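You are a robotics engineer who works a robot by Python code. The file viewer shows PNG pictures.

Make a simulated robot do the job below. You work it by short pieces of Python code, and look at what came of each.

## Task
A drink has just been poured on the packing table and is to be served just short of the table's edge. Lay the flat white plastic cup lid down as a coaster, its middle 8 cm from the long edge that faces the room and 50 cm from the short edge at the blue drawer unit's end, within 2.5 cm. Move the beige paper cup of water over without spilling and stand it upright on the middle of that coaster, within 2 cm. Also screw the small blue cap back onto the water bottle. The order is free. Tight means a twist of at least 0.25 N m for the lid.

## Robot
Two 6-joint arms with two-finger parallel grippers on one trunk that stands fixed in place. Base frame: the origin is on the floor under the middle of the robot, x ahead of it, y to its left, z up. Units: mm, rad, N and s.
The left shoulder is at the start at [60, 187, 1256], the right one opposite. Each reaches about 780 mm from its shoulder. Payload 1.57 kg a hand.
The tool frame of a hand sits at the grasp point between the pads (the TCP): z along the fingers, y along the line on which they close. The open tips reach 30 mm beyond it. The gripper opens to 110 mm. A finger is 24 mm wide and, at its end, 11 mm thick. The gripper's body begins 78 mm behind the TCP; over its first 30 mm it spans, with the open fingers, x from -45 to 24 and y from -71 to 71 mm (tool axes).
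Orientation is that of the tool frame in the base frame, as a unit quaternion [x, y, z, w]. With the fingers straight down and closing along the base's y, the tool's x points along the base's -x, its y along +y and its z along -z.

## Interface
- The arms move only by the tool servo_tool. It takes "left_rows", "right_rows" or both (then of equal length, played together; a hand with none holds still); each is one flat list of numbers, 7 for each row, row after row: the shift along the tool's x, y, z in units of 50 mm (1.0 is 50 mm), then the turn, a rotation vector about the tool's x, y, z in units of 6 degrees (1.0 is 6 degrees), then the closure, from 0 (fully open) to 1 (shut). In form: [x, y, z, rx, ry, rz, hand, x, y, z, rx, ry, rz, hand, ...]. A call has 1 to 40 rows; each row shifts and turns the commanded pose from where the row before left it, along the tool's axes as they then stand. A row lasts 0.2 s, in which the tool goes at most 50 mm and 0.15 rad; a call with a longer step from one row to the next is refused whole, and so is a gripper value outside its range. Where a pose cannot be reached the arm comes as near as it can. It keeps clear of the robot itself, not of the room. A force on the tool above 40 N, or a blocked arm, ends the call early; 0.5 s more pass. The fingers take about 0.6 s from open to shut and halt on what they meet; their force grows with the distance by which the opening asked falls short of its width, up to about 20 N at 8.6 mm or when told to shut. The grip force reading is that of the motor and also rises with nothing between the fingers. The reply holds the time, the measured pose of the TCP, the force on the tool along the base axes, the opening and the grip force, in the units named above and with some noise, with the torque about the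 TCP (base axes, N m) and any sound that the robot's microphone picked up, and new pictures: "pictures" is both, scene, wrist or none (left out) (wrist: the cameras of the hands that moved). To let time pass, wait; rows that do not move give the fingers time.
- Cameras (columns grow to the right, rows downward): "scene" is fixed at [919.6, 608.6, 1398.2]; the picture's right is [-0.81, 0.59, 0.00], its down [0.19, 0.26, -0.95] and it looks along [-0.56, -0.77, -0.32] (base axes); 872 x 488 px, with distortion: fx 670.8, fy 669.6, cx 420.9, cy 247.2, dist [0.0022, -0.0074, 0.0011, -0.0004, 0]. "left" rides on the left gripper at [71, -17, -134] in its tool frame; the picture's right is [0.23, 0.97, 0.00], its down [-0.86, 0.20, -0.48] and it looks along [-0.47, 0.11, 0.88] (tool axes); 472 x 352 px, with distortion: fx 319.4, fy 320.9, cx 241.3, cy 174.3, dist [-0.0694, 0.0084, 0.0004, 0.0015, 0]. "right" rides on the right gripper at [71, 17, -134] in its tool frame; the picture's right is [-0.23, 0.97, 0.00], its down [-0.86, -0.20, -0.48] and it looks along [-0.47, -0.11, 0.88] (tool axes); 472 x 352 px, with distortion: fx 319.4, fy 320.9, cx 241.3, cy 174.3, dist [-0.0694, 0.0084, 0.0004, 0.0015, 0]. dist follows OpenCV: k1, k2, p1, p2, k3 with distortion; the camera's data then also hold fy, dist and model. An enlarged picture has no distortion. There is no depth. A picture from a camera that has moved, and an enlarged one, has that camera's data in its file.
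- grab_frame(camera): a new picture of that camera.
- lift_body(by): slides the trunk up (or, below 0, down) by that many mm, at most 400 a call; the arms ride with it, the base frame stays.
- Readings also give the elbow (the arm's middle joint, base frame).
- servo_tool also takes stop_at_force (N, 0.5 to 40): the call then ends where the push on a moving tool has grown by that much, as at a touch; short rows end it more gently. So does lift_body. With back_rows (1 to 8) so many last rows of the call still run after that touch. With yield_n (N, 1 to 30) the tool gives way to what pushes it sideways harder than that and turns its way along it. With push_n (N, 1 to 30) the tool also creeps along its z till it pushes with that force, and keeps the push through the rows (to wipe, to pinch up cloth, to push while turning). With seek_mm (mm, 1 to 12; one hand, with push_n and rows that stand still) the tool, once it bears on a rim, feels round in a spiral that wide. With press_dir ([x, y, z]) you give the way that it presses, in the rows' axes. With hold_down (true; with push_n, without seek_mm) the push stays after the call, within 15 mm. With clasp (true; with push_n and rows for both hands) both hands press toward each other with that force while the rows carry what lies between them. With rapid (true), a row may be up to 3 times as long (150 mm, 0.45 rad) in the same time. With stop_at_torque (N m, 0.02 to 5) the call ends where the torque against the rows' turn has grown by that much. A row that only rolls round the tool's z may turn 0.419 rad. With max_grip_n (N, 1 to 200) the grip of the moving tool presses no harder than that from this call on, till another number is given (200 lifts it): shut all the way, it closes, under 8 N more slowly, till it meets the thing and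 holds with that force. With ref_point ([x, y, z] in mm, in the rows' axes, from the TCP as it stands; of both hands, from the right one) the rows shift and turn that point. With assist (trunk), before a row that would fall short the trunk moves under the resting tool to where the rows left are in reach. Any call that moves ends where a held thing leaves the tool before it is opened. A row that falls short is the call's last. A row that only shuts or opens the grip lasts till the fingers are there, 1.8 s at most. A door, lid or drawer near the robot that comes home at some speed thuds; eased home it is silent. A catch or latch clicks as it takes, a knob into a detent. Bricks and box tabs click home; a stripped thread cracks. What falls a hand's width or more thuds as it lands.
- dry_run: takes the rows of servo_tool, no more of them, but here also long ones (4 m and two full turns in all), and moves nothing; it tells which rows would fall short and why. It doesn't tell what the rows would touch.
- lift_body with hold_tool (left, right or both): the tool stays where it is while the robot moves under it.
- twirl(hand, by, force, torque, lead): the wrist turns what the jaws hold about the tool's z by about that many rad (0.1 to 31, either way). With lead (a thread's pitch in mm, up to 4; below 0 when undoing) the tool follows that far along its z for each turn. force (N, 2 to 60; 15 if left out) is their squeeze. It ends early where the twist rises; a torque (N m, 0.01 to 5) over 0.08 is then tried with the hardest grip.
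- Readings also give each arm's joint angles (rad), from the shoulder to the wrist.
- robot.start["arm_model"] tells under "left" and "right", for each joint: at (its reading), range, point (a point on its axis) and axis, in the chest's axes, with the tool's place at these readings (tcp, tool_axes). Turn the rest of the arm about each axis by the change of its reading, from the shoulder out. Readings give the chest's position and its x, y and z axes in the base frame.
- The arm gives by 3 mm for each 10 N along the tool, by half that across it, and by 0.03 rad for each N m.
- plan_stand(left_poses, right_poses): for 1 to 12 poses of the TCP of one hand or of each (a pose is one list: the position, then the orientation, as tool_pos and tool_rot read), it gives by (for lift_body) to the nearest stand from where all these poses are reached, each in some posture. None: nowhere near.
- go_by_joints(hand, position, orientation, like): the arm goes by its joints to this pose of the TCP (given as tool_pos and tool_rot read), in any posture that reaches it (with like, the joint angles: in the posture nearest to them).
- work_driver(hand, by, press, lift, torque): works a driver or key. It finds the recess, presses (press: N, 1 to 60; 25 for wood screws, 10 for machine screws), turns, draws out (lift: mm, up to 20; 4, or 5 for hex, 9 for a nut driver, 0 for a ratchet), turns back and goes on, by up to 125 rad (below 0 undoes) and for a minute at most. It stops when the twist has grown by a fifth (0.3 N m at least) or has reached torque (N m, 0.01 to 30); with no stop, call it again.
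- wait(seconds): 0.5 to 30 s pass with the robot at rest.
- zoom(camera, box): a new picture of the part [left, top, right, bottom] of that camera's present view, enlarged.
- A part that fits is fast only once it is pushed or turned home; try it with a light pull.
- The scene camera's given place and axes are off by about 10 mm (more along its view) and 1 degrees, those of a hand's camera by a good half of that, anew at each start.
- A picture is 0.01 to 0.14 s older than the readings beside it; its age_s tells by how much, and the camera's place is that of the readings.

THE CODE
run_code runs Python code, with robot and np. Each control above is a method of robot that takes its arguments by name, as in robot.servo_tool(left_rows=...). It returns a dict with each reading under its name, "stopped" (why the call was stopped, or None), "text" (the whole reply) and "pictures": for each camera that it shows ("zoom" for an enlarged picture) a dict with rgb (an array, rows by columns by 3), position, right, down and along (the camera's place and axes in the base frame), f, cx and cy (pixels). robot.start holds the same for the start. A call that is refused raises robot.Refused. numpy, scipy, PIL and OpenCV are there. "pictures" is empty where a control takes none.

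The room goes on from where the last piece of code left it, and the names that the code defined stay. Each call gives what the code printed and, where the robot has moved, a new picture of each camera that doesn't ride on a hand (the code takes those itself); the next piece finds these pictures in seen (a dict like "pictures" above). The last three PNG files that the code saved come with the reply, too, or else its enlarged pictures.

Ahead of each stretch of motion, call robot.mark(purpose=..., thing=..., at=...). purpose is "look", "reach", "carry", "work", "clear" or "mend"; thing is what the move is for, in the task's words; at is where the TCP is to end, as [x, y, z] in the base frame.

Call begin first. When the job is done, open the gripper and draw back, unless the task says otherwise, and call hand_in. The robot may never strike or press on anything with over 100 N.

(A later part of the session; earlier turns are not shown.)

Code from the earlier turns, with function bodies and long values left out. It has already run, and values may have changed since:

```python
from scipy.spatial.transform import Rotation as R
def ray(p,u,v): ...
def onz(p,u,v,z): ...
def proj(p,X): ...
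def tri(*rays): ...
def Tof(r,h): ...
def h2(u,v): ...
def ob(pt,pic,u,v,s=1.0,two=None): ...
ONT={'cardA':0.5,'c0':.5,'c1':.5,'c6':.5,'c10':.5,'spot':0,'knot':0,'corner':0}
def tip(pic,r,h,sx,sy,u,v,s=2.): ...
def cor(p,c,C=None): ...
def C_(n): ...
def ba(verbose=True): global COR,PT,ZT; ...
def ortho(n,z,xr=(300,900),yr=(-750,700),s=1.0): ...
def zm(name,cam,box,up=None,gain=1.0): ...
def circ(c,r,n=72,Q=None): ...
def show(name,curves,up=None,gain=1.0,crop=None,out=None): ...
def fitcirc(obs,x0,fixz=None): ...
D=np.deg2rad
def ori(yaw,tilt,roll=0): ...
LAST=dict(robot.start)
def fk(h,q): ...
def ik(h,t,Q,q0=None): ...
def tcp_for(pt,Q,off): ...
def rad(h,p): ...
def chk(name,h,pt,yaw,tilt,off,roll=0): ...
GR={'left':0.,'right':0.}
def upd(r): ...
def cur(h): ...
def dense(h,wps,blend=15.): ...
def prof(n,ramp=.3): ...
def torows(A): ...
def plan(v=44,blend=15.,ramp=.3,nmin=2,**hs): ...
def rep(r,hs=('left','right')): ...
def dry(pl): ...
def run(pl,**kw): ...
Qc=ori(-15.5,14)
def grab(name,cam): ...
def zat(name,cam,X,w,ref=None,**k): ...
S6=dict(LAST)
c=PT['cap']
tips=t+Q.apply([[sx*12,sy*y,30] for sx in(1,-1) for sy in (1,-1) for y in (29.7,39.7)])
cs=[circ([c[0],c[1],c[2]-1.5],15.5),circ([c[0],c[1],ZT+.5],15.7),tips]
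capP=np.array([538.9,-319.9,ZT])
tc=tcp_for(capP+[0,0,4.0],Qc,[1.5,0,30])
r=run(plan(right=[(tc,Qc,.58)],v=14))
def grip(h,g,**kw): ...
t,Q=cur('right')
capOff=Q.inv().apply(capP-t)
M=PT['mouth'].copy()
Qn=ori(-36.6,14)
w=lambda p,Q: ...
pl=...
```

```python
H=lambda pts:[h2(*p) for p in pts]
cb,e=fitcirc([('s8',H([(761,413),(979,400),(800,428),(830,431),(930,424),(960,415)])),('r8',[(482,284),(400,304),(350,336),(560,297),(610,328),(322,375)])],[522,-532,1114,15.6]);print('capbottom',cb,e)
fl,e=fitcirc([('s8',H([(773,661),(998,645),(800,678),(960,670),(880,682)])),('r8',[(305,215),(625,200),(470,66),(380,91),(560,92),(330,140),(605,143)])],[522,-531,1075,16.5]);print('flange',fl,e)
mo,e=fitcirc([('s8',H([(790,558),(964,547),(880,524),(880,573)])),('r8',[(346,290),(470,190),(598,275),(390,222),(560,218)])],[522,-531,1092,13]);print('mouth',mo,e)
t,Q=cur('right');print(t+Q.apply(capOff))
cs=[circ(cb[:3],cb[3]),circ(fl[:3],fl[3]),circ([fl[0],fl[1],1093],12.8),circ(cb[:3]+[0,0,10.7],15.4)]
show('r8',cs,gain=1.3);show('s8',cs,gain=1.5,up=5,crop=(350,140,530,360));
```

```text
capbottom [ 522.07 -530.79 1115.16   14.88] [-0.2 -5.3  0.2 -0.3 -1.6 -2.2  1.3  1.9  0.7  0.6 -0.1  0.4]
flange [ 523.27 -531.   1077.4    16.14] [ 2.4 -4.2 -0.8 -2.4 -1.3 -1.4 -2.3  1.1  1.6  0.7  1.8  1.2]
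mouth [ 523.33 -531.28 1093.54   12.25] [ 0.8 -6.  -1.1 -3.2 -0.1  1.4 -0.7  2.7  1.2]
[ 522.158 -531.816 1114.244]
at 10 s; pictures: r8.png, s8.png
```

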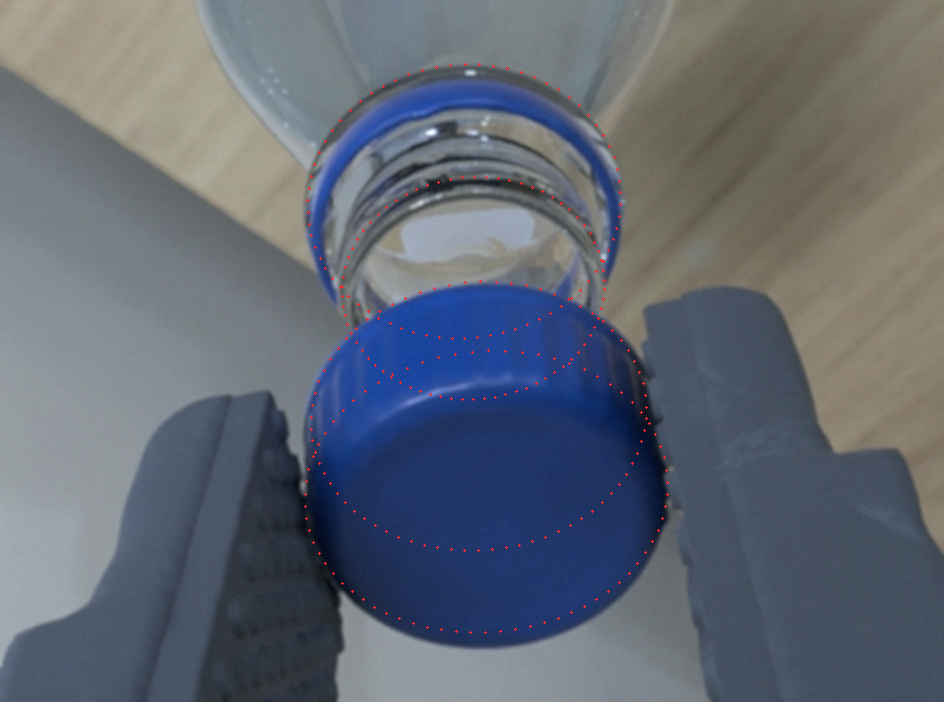

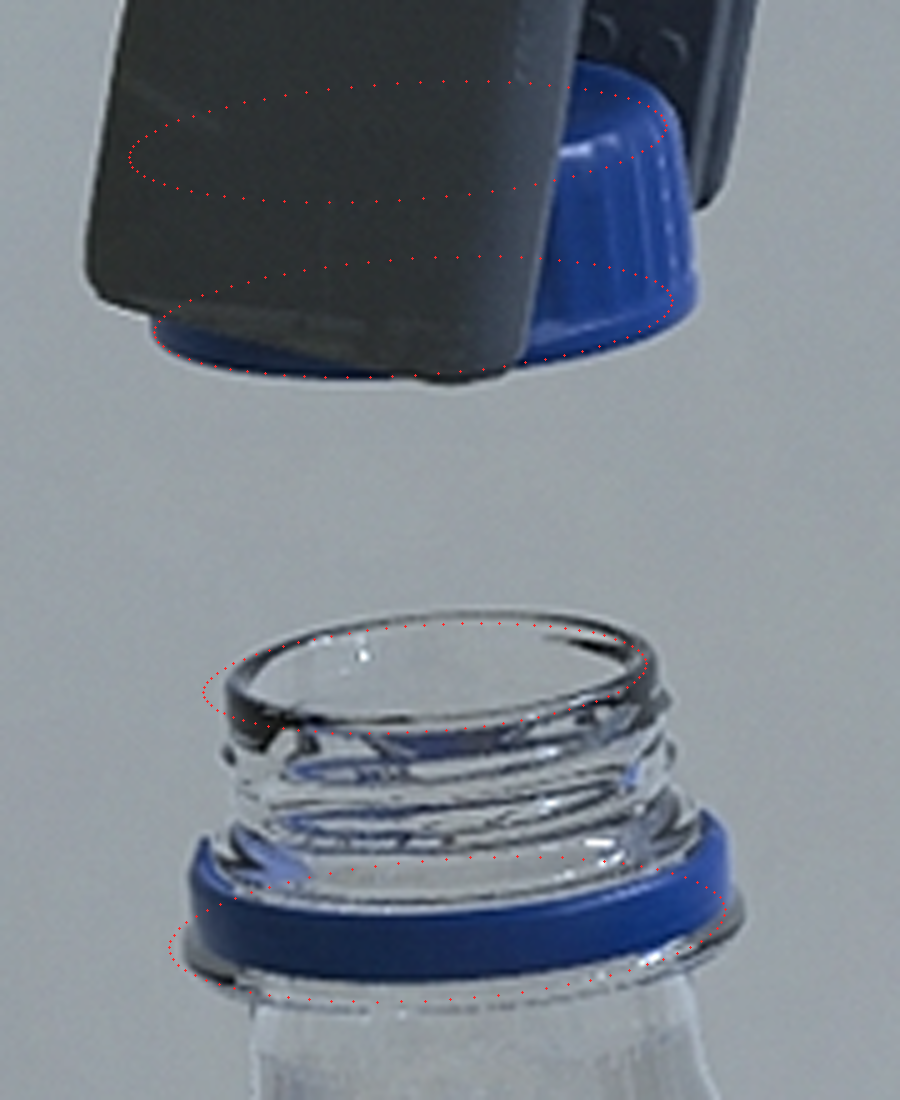

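```python
t8,Q8=cur('right')
tn=t8+[1.0,-0.25,-19.5]
r=run(plan(right=[(tn,Qn)],v=9))
zat('r9','right',M+[0,0,0],150,gain=1.3);zat('s9','scene',M+[0,0,10],146,gain=1.5,up=2);
t,Q=cur('right');c=cb[:3]+(t+Q.apply(capOff))-(t8+Q8.apply(capOff));print(c)
cs=[circ(c,cb[3]),circ(fl[:3],fl[3])]
show('r9',cs,gain=1.3);show('s9',[],gain=1.5,up=5,crop=(350,180,530,360));
```

```text
t 11.4 stopped None
right [517.9, -528.2, 1128.7] [0.311, 0.942, -0.04, 0.116] F [0.3, 0.3, 0.2] T [0.01, 0.0, -0.01] gap 30.7 gf 11.4 q [0.639, 0.986, 0.0, 0.799, -0.003, 1.11, 0.0]
  | right joints allow a turn about the tool's z of: [2.967, -2.967]
  | chest position: [2.1, -1.4, 1255.8]
right rows 3 err [-0.8  0.2  0.8] [-0.004  0.001  0.001]
[ 522.121 -531.024 1096.467]
at 11 s; pictures: scene, r9.png, s9.png
```

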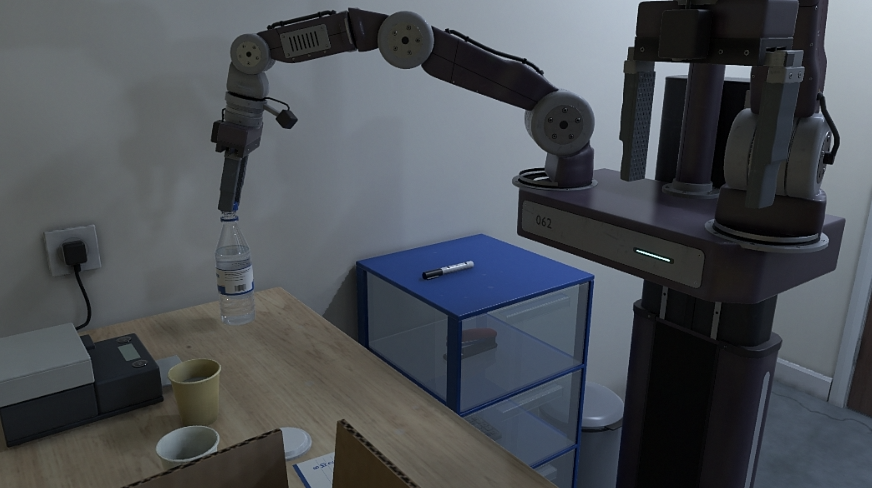

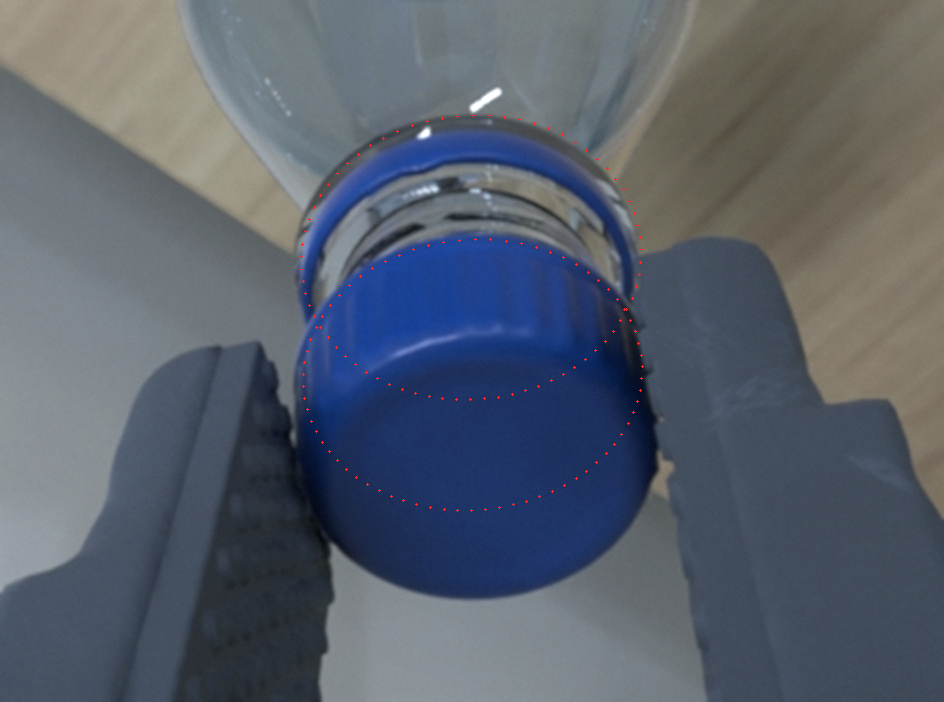

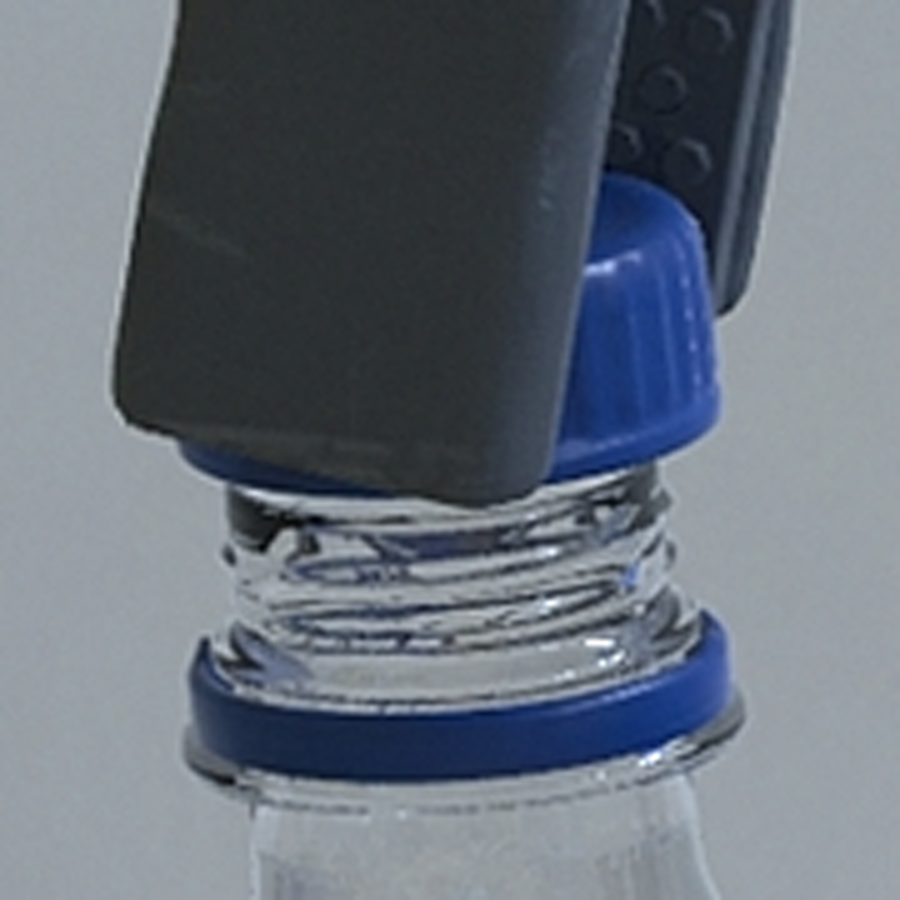

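```python
def steps(h,ds,g=None):
    t,Q=cur(h);g=GR[h] if g is None else g
    pts=t+np.vstack([[0,0,0],np.cumsum(ds,axis=0)])
    return {h:np.array([np.r_[p,Q.as_quat(),g] for p in pts])}
r=run(steps('right',[[.7,-.4,-1.2],[0,0,-1.2]]+[[0,0,-1.0]]*11),stop_at_force=2.5)
t,Q=cur('right');c=cb[:3]+(t+Q.apply(capOff))-(t8+Q8.apply(capOff));print(c)
zat('r10','right',M+[0,0,0],150,gain=1.3);zat('s10','scene',M+[0,0,10],146,gain=1.5,up=2);
show('s10',[],gain=1.5,up=5,crop=(350,180,530,360));
```

```text
t 13.8 stopped stopped in row 10 (right hand): the force on the tool changed by as much as was asked; the commanded pose now lies on the row's line, as far along as the tool got
right [518.7, -527.2, 1118.9] [0.311, 0.942, -0.039, 0.116] F [0.3, 0.2, 1.9] T [0.09, -0.06, 0.01] gap 30.7 gf 11.0 q [0.639, 1.0, 0.0, 0.803, -0.002, 1.091, 0.0]
  | right joints allow a turn about the tool's z of: [2.967, -2.967]
  | chest position: [2.1, -1.2, 1255.8]
  | stopped in row 10 (right hand): the force on the tool changed by as much as was asked; the commanded pose now lies on the row's line, as far along as the tool got
right rows 13 err [0.1 1.4 3.6] [ 0.002 -0.001  0.   ]
[ 522.943 -529.96  1086.662]
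at 14 s; pictures: scene, r10.png, s10.png
```

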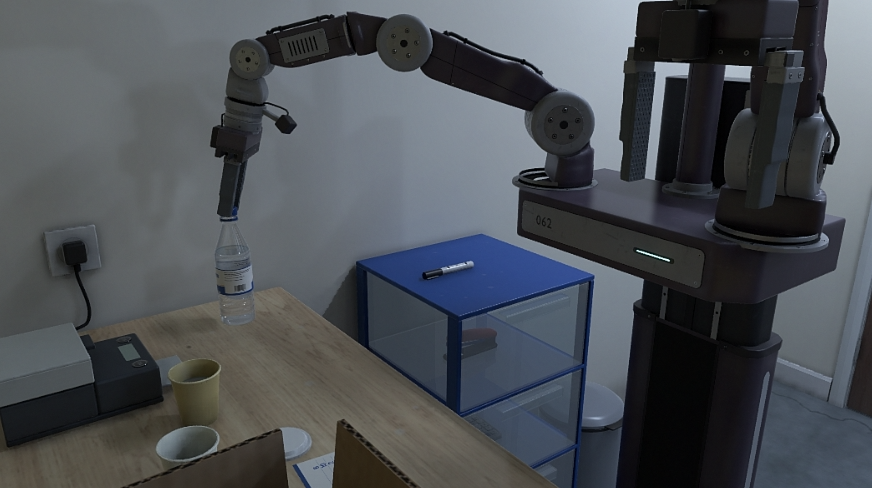

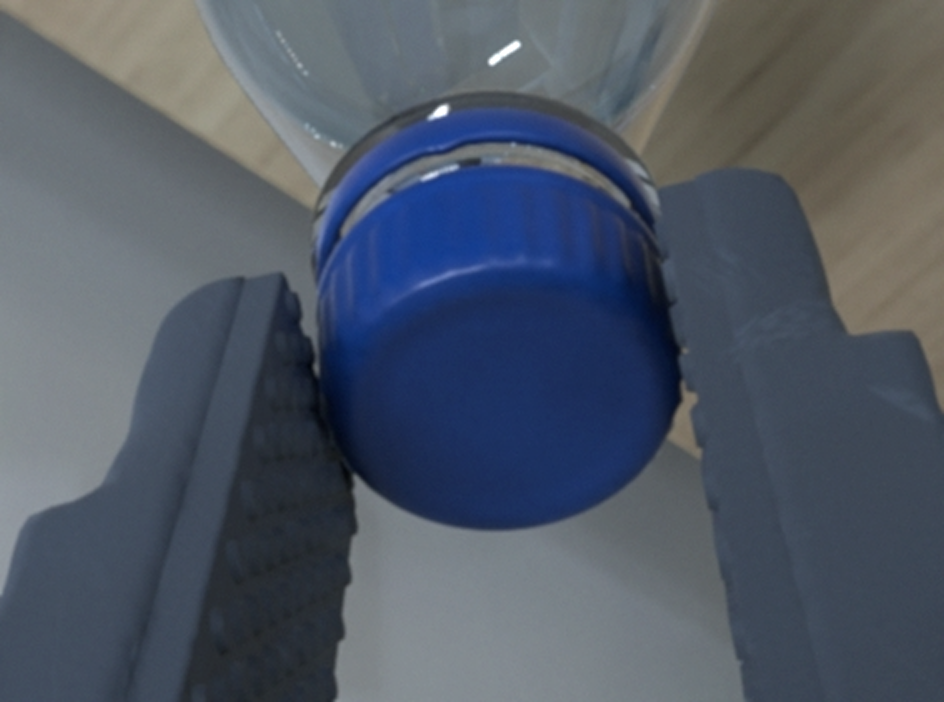

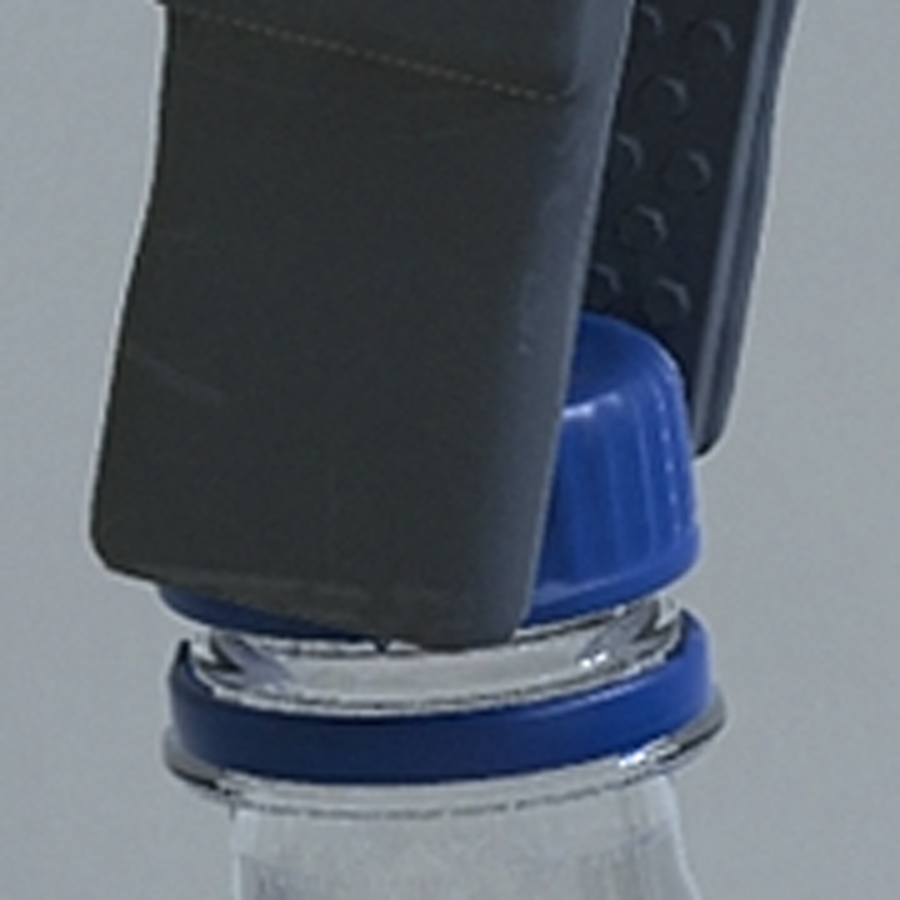

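```python
botP=np.array([523.0,-531.0,ZT]);yb=-36.6;er=np.array([np.cos(D(yb)),np.sin(D(yb)),0])
Qb=ori(yb,47);botOff=np.array([0,0,16.]);tb=tcp_for(botP+[0,0,78],Qb,botOff)
robot.mark(purpose='clear',thing='small blue cap',at=cur('right')[0].tolist())
grip('right',.45)
zat('r11','right',M+[0,0,0],150,gain=1.3);zat('s11','scene',M+[0,0,10],146,gain=1.5,up=2);
show('s11',[],gain=1.5,up=5,crop=(350,180,530,360));
pl=plan(right=[(botP-18*er+[0,0,200],ori(yb,34),0),(botP-22*er+[0,0,140],Qb,0),(tb,Qb,.1)],v=40,blend=15)
dry(pl)
for a in pl['right']:
    Q=R.from_quat(a[3:7]);print([ (round((p-botP)@er),round(p[2]-ZT)) for p in a[:3]+Q.apply([[-45,0,-78],[24,0,-78],[0,0,30]])],round(110*(1-a[7])))
```

```text
t 14.3 stopped None
right [518.5, -527.0, 1118.5] [0.311, 0.943, -0.039, 0.115] F [0.2, 0.3, -0.4] T [0.03, 0.0, 0.03] gap 60.6 gf 0.0 q [0.639, 0.998, 0.0, 0.808, -0.002, 1.091, 0.0]
  | right joints allow a turn about the tool's z of: [2.967, -2.967]
  | chest position: [2.4, -1.5, 1255.7]
every row is in reach
[(19, 325), (-48, 308), (1, 209)] 61
[(17, 323), (-50, 305), (1, 207)] 63
[(8, 317), (-58, 294), (1, 200)] 74
[(-6, 306), (-68, 277), (0, 189)] 89
[(-19, 294), (-78, 257), (-1, 178)] 104
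[(-32, 270), (-86, 227), (-1, 157)] 110
[(-43, 239), (-93, 190), (0, 130)] 110
[(-44, 205), (-91, 155), (4, 98)] 105
[(-39, 181), (-86, 131), (9, 75)] 100
[(-38, 175), (-85, 125), (10, 68)] 99
at 14 s; pictures: scene, r11.png, s11.png
```

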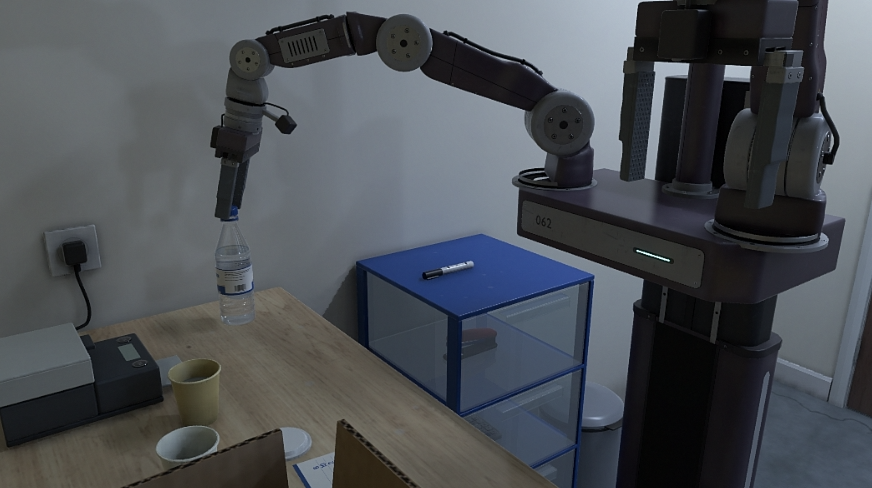

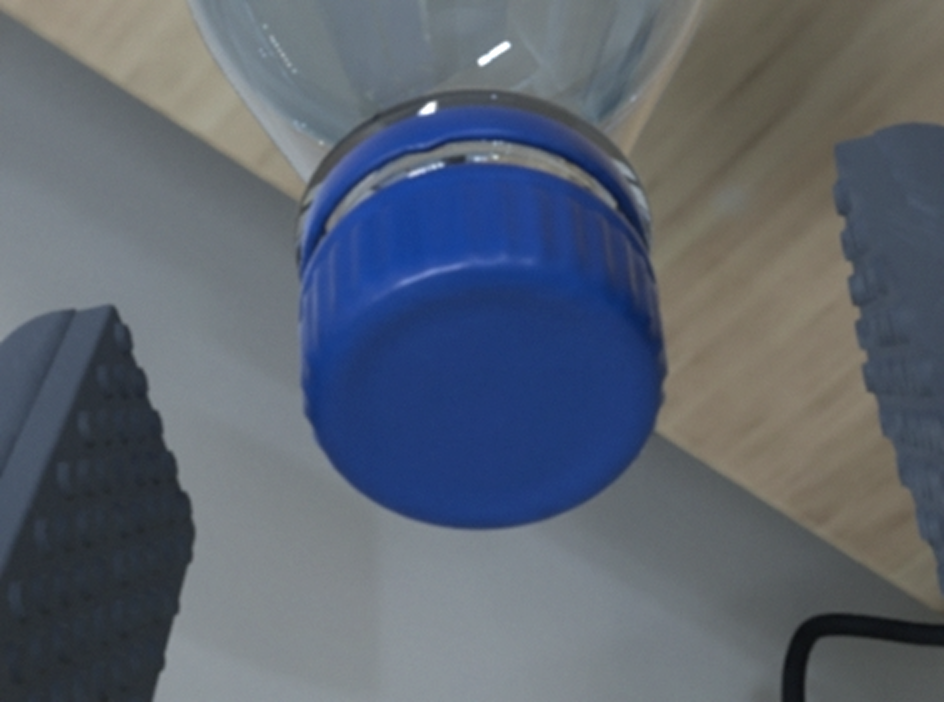

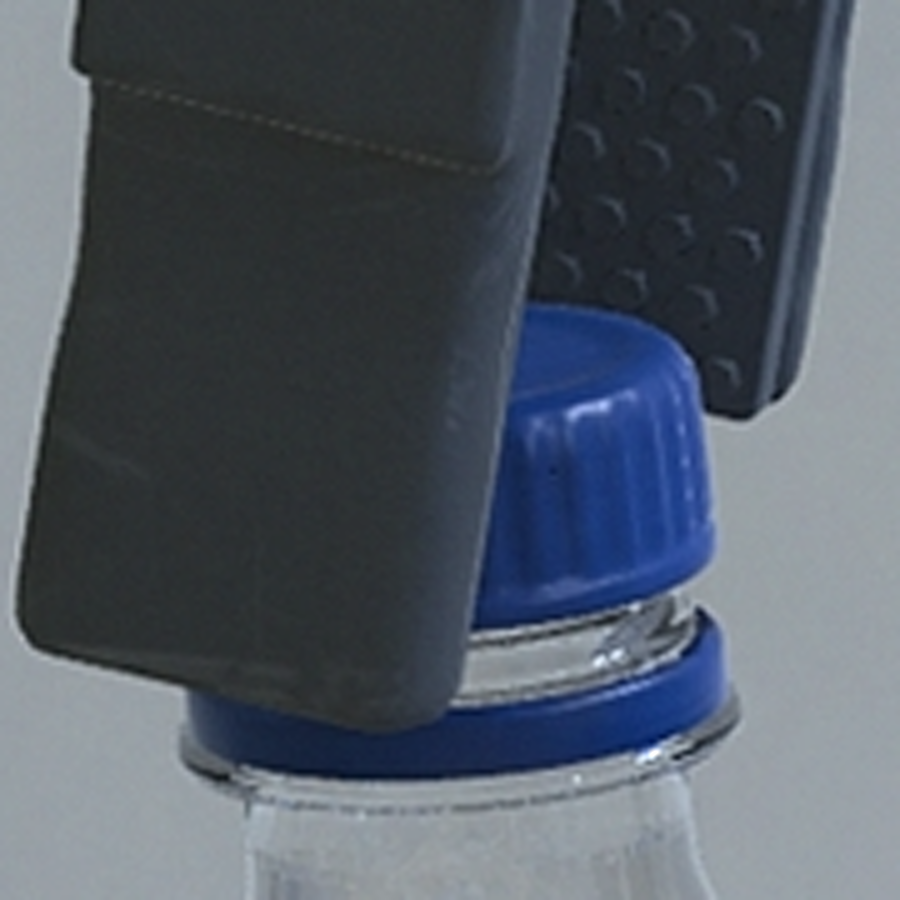

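```python
pl=plan(right=[(botP-18*er+[0,0,200],ori(yb,34),0),(botP-22*er+[0,0,140],Qb,0),(tb,Qb,.15)],v=32,blend=15)
pl['right'][1:-3,7]=0
robot.mark(purpose='reach',thing='water bottle',at=tb.tolist())
run(pl)
grab('r12','right');zat('s12','scene',botP+[0,0,130],260,gain=1.5,up=1)
cs=[circ(botP+[0,0,z],32.5) for z in (2,60,112)]
show('r12',cs,gain=1.2);
```

```text
t 16.8 stopped None
right [514.1, -525.8, 969.7] [0.288, 0.87, -0.124, 0.38] F [-0.1, 0.2, -0.6] T [-0.01, 0.03, 0.0] gap 93.6 gf 0.1 q [0.642, 1.084, 0.0, 1.698, -0.007, -0.464, 0.007]
  | right joints allow a turn about the tool's z of: [2.967, -2.967]
  | chest position: [2.1, -1.3, 1255.8]
right rows 11 err [ 0.5 -1.8  0.6] [ 0.001 -0.004  0.001]
at 17 s; pictures: scene, s12.png, r12.png
```

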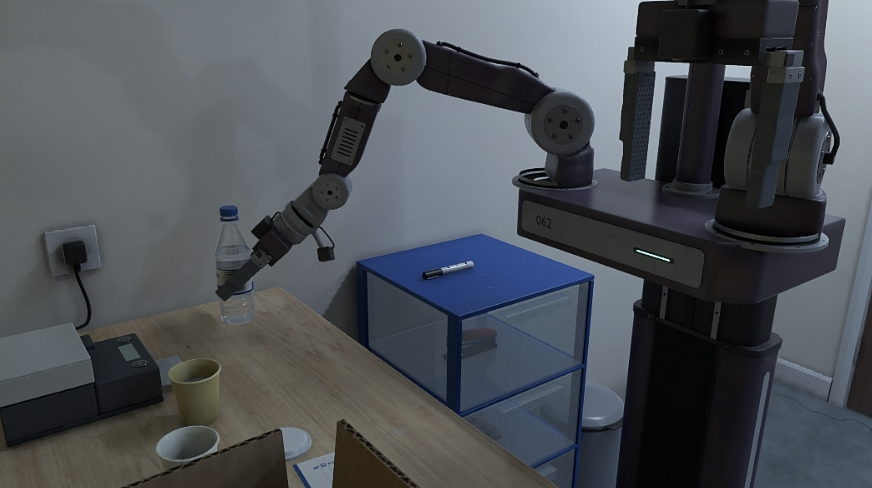

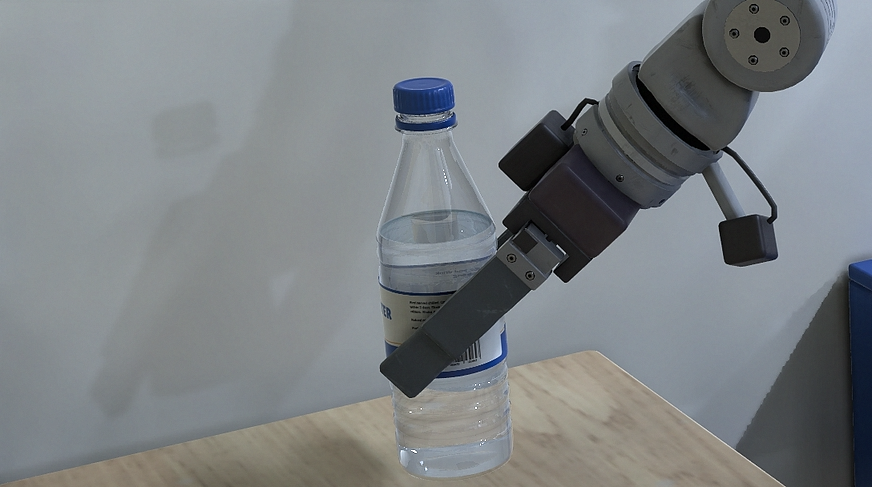

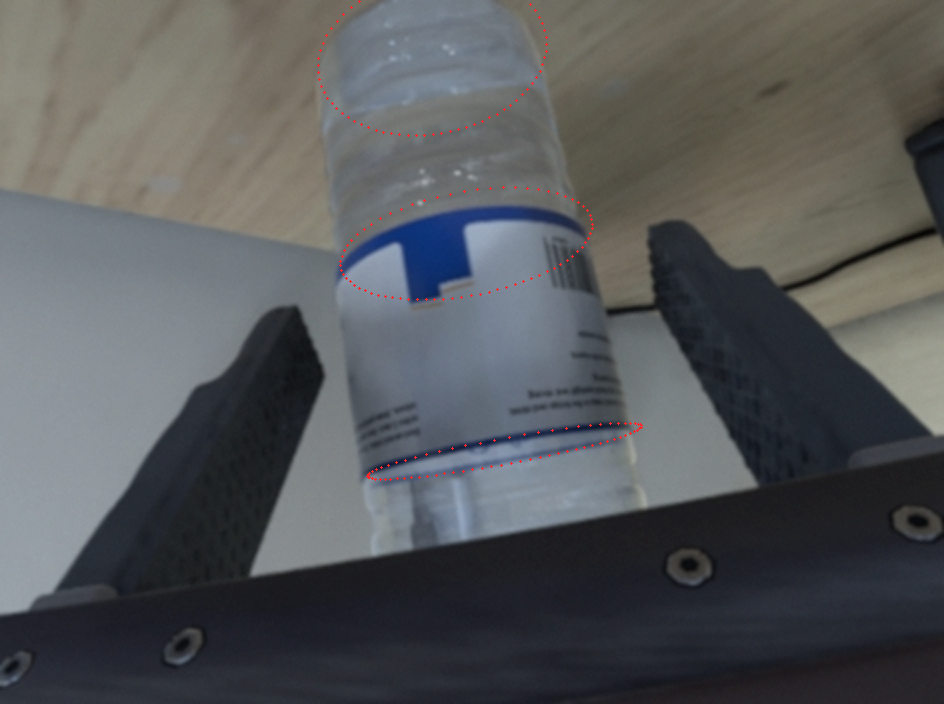

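```python
r=grip('right',1,max_grip_n=16)
tB0,QB0=cur('right');botOff=QB0.inv().apply(botP-tB0);print(botOff)
Wp=np.array([480.,0,ZT]);yW=24.
def wb(p,yaw):
    Q=R.from_euler('z',D(yaw-yb))*QB0;return (tcp_for(p,Q,botOff),Q)
def arc(p): return wb(p,rad('right',p))
QL=ori(130,0);tL=Wp+[0,0,220+30+32]
pr=plan(right=[wb(botP+[0,0,28],yb),arc([515,-400,ZT+34]),arc([505,-270,ZT+34]),arc([495,-135,ZT+34]),wb(Wp+[0,0,28],yW),wb(Wp+[0,0,3],yW)],v=34,blend=12,ramp=.33)['right']
n=len(pr);print(n)
pL=plan(left=[(tL+[0,15,45],ori(122,0),.45),(tL,QL,.52)],v=47,ramp=.2,nmin=n-1)['left'];print(len(pL))
pl={'right':np.vstack([pr,np.repeat(pr[-1:],len(pL)-n,0)]),'left':pL}
dry(pl)
for a,b in zip(pl['right'],pl['left']): print((a[:3]+R.from_quat(a[3:7]).apply(botOff)+[0,0,220]).round(0),(b[:3]-[0,0,30]).round(0))
zat('s13','scene',botP+[0,0,130],260,gain=1.5,up=1);
```

```text
t 18.0 stopped None
right [513.9, -525.6, 969.5] [0.289, 0.871, -0.125, 0.378] F [-0.2, 0.4, 0.1] T [-0.04, -0.01, 0.0] gap 62.0 gf 13.7 q [0.641, 1.084, 0.0, 1.696, -0.003, -0.459, 0.003]
  | right joints allow a turn about the tool's z of: [2.967, -2.967]
  | chest position: [1.9, -1.2, 1255.8]
[58.064  1.042 68.735]
25
25
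every row is in reach
[ 523. -531. 1100.] [ 399.  285. 1271.]
[ 523. -531. 1101.] [ 399.  284. 1270.]
[ 523. -531. 1107.] [ 401.  279. 1269.]
[ 523. -530. 1117.] [ 403.  270. 1265.]
[ 522. -522. 1127.] [ 407.  258. 1261.]
[ 521. -500. 1130.] [ 411.  243. 1256.]
[ 519. -472. 1131.] [ 416.  229. 1251.]
[ 517. -440. 1132.] [ 420.  214. 1246.]
[ 515. -405. 1134.] [ 425.  200. 1241.]
[ 513. -371. 1134.] [ 429.  185. 1236.]
[ 510. -337. 1134.] [ 433.  170. 1231.]
[ 508. -302. 1134.] [ 438.  156. 1226.]
[ 505. -268. 1134.] [ 442.  141. 1221.]
[ 502. -233. 1134.] [ 447.  127. 1216.]
[ 500. -198. 1134.] [ 451.  112. 1211.]
[ 497. -164. 1134.] [ 455.   97. 1206.]
[ 494. -129. 1134.] [ 460.   83. 1201.]
[ 491.  -95. 1132.] [ 464.   68. 1195.]
[ 487.  -63. 1131.] [ 468.   53. 1190.]
[ 484.  -34. 1130.] [ 473.   39. 1185.]
[ 481.  -12. 1127.] [ 477.   24. 1180.]
[ 480.   -2. 1119.] [ 480.   13. 1167.]
[ 480.   -0. 1109.] [ 480.    5. 1147.]
[ 480.   -0. 1104.] [ 480.    1. 1135.]
[ 480.   -0. 1103.] [ 480.    0. 1132.]
at 18 s; pictures: scene, s13.png
```

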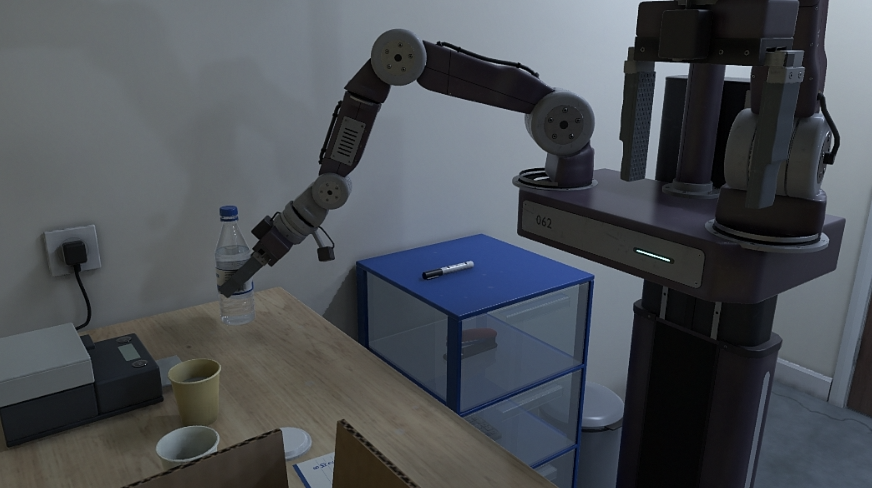

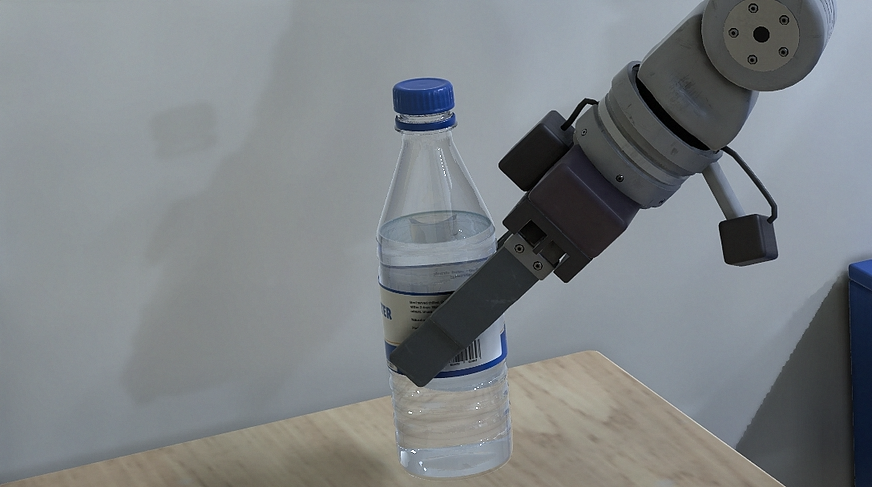

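```python
robot.mark(purpose='carry',thing='water bottle',at=wb(Wp,yW)[0].tolist())
r=run(pl)
t,Q=cur('right');bb=t+Q.apply(botOff);print('bottle base',bb)
zat('s14','scene',Wp+[0,0,130],400,gain=1.5,up=1);grab('l14','left');
```

```text
t 24.2 stopped None
right [470.6, -5.0, 970.9] [-0.191, 0.897, 0.081, 0.39] F [-0.7, 0.5, -3.2] T [-0.01, 0.04, 0.0] gap 61.6 gf 15.5 q [-0.424, 0.962, 0.0, 2.246, 0.014, -0.89, -0.007]
left [477.2, 0.3, 1161.9] [0.907, -0.421, -0.002, 0.0] F [-1.1, 0.3, 0.0] T [0.0, 0.02, -0.01] gap 52.3 gf 0.1 q [-0.426, 0.688, 0.0, 1.211, -0.003, 1.244, 2.697]
  | left joints allow a turn about the tool's z of: [5.585, -0.175]
  | right joints allow a turn about the tool's z of: [2.967, -2.967]
  | chest position: [2.3, -1.2, 1255.6]
right rows 24 err [-0.2  0.3 -1.6] [-0.004 -0.003  0.001]
left rows 24 err [-2.8  0.3 -0.2] [0.002 0.004 0.004]
bottle base [479.993  -0.046 881.546]
at 24 s; pictures: scene, s14.png, l14.png
```

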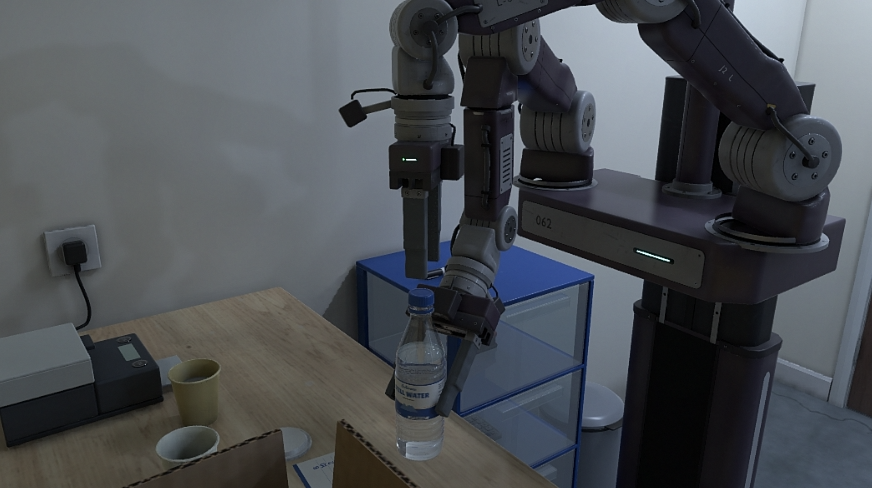

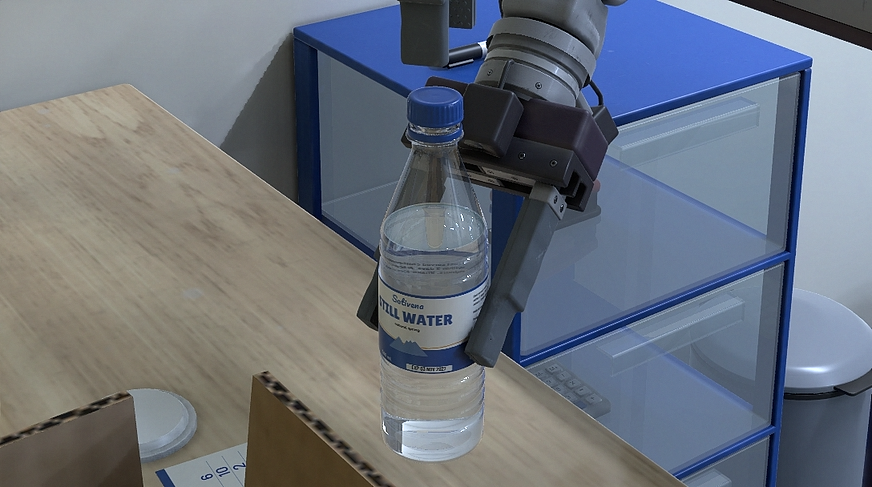

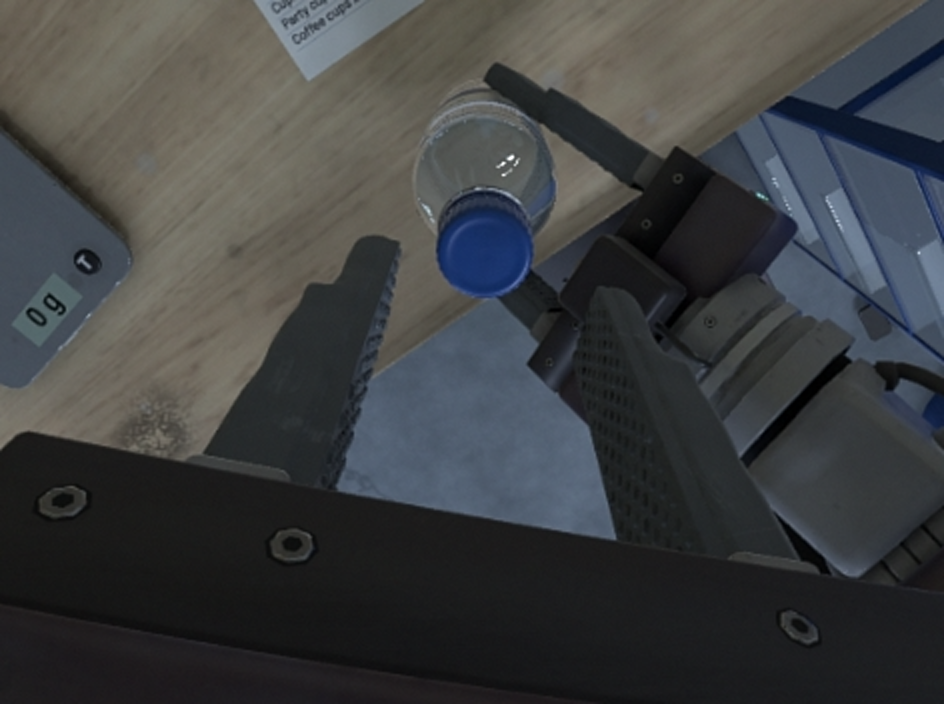

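```python
r=run(steps('right',[[0,0,-1.3],[0,0,-1.0],[0,0,-.7]]))
t,Q=cur('right');bb=t+Q.apply(botOff);print('bottle base',bb)
S15=dict(LAST);rep(LAST,['left'])
zat('l15','left',Wp+[0,0,222],140,gain=1.4);zat('s15','scene',Wp+[0,0,235],146,gain=1.6,up=2);
```

```text
t 25.0 stopped None
right [470.5, -5.4, 968.9] [-0.19, 0.897, 0.08, 0.392] F [1.1, 0.1, -1.3] T [0.03, 0.04, 0.02] gap 61.6 gf 15.4 q [-0.422, 0.972, 0.0, 2.243, 0.01, -0.895, -0.005]
  | right joints allow a turn about the tool's z of: [2.967, -2.967]
  | chest position: [2.2, -1.2, 1255.7]
right rows 3 err [-0.1 -0.4  1. ] [-0.    -0.004 -0.003]
bottle base [480.248  -0.496 879.581]
t 25.0 stopped None
left [477.1, -0.1, 1162.1] [0.907, -0.421, -0.002, -0.001] F [0.5, -0.3, 0.2] T [0.0, -0.03, 0.0] gap 52.3 gf 0.1 q [-0.426, 0.688, 0.0, 1.21, -0.003, 1.246, 2.698]
  | right joints allow a turn about the tool's z of: [2.967, -2.967]
  | chest position: [2.2, -1.2, 1255.7]
at 25 s; pictures: scene, l15.png, s15.png
```

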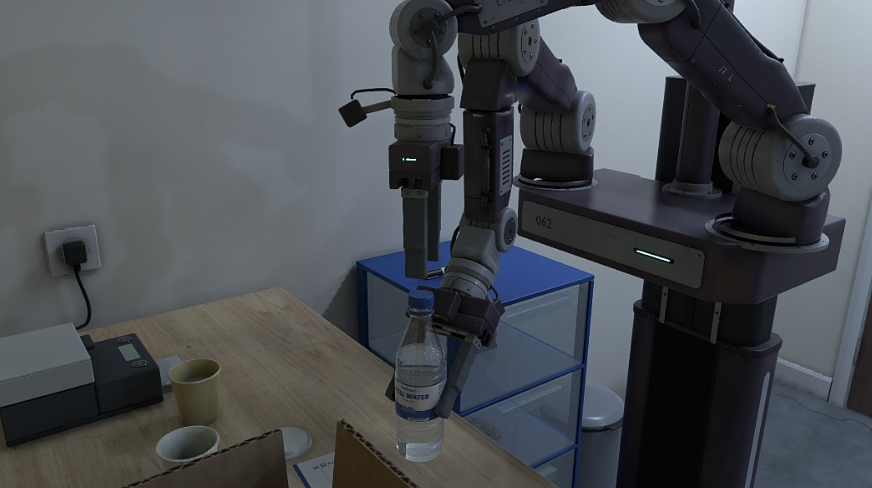

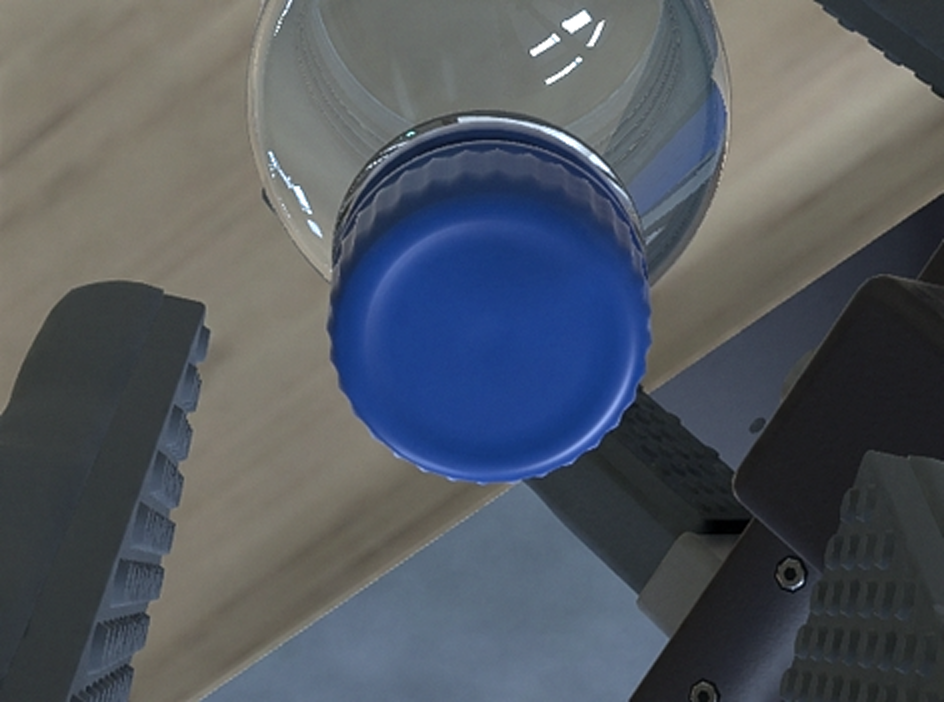

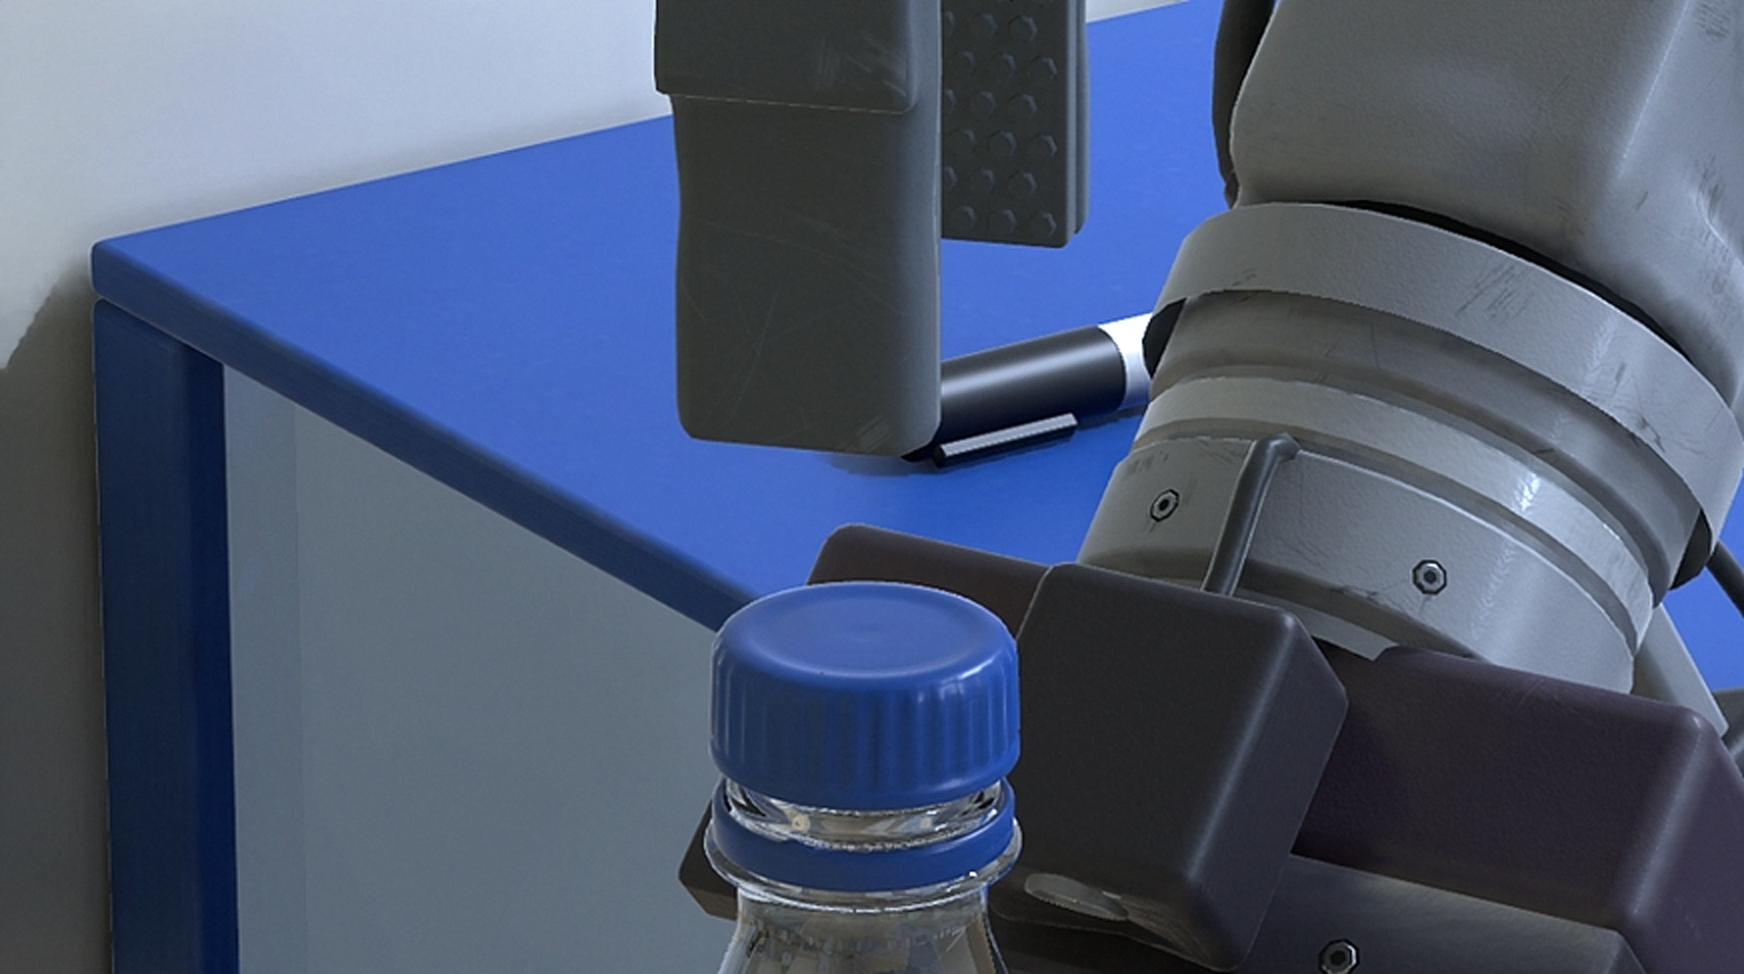

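```python
ob('capW','l15',493,341,2);ob('capW','s15',865,631,1.5,True)
tip('l15',S15,'left',1,-1,207,302,1.5);tip('l15',S15,'left',1,1,867,449,1.5)
t,Q=cur('left')
for sx in (1,-1):
    for sy in (1,-1): print(sx,sy,(proj(C_('s15'),t+Q.apply([sx*11.9,sy*27,30]))[0]*2+.5).round(0),(proj(C_('l15'),t+Q.apply([sx*11.9,sy*27,30]))[0]*2+.5).round(0))
tip('s15',S15,'left',-1,1,*h2(1064,250),1.5)
ob('cardB','l14',309,80,.7);ob('cardB','l1',826,421,1.5);ONT['cardB']=.5
ob('knot2','l14',235,250,1);ob('knot2','lf1',838,165,4);ONT['knot2']=0
ob('sp3','l14',146,161,1);ob('sp3','lf1',795,615,3);ONT['sp3']=0
ba()
print('cap in left tool',Q.inv().apply(PT['capW']-t))
c=PT['capW']
tips=t+Q.apply([[sx*11.9,sy*27,30] for sx in(1,-1) for sy in (1,-1)])
cs=[circ(c-[0,0,2],15.5),circ(c-[0,0,12.6],15.5),tips]
show('l15',cs,gain=1.4);show('s15',cs,up=3,gain=1.5,crop=(300,80,580,460));
```

```text
1 1 [849. 228.] [853. 447.]
1 -1 [712. 405.] [191. 302.]
-1 1 [1073.  247.] [768. 698.]
-1 -1 [949. 425.] [144. 570.]
cost 61.37873537605339 147 70
[[ 3.693 -6.293 -0.771  4.248 -7.593 -3.662]
 [-1.356 -1.099  5.712  9.244 -0.14  -1.559]
 [-0.055 -3.669  5.23  -4.568  9.497  3.033]]
[880.213  11.849   0.738  29.935] [0.679 0.077 0.163 0.486]
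c0 [585.4   6.1 880.6] [0.6 0.6 0.8]
c1 [596.   10.3 880.6] [0.6 0.6 0.8]
c10 [598.7 -44.1 881. ] [0.5 0.7 0.8]
c6 [608.7 -45.2 880.7] [0.5 0.7 0.8]
cap [ 538.8 -319.9  893. ] [0.4 0.4 0.7]
capW [ 479.3   -1.4 1099.3] [0.3 0.3 0.6]
cardA [630.9 -66.7 880.8] [0.5 0.7 0.8]
cardB [568.8  66.1 880.6] [0.6 0.6 0.8]
corner [ 386.2 -643.8  880.2] [1.4 1.8 0.8]
knot [ 633.4 -474.2  880.3] [0.8 1.1 0.8]
knot2 [520.7 182.6 880.1] [0.9 1.  0.8]
mouth [ 522.2 -530.6 1092.7] [0.7 1.4 0.8]
sp2 [ 581.  -507.7  880.2] [0.6 1.  0.7]
sp3 [598.3 185.4 880.1] [0.9 0.9 0.8]
spot [ 519.9 -240.5  880.3] [0.4 0.5 0.7]
tick [ 666.8 -423.1  895.1] [0.7 1.1 1.1]
res mouth r1 [-0.44   1.646]
res rf2 (1, 1) [-1.767 -0.892]
res lf1 (1, -1) [ 2.312 -0.217]
res lf2 (1, 1) [ 1.929 -0.351]
res r5 (1, -1) [3.432 1.694]
res r5 (1, 1) [4.107 1.969]
res s6 (-1, 1) [-0.399 -1.584]
res l15 (1, -1) [-3.71   0.082]
res l15 (1, 1) [-3.692 -0.4  ]
cap in left tool [ 2.73  -0.847 62.792]
at 25 s; pictures: l15.png, s15.png
```

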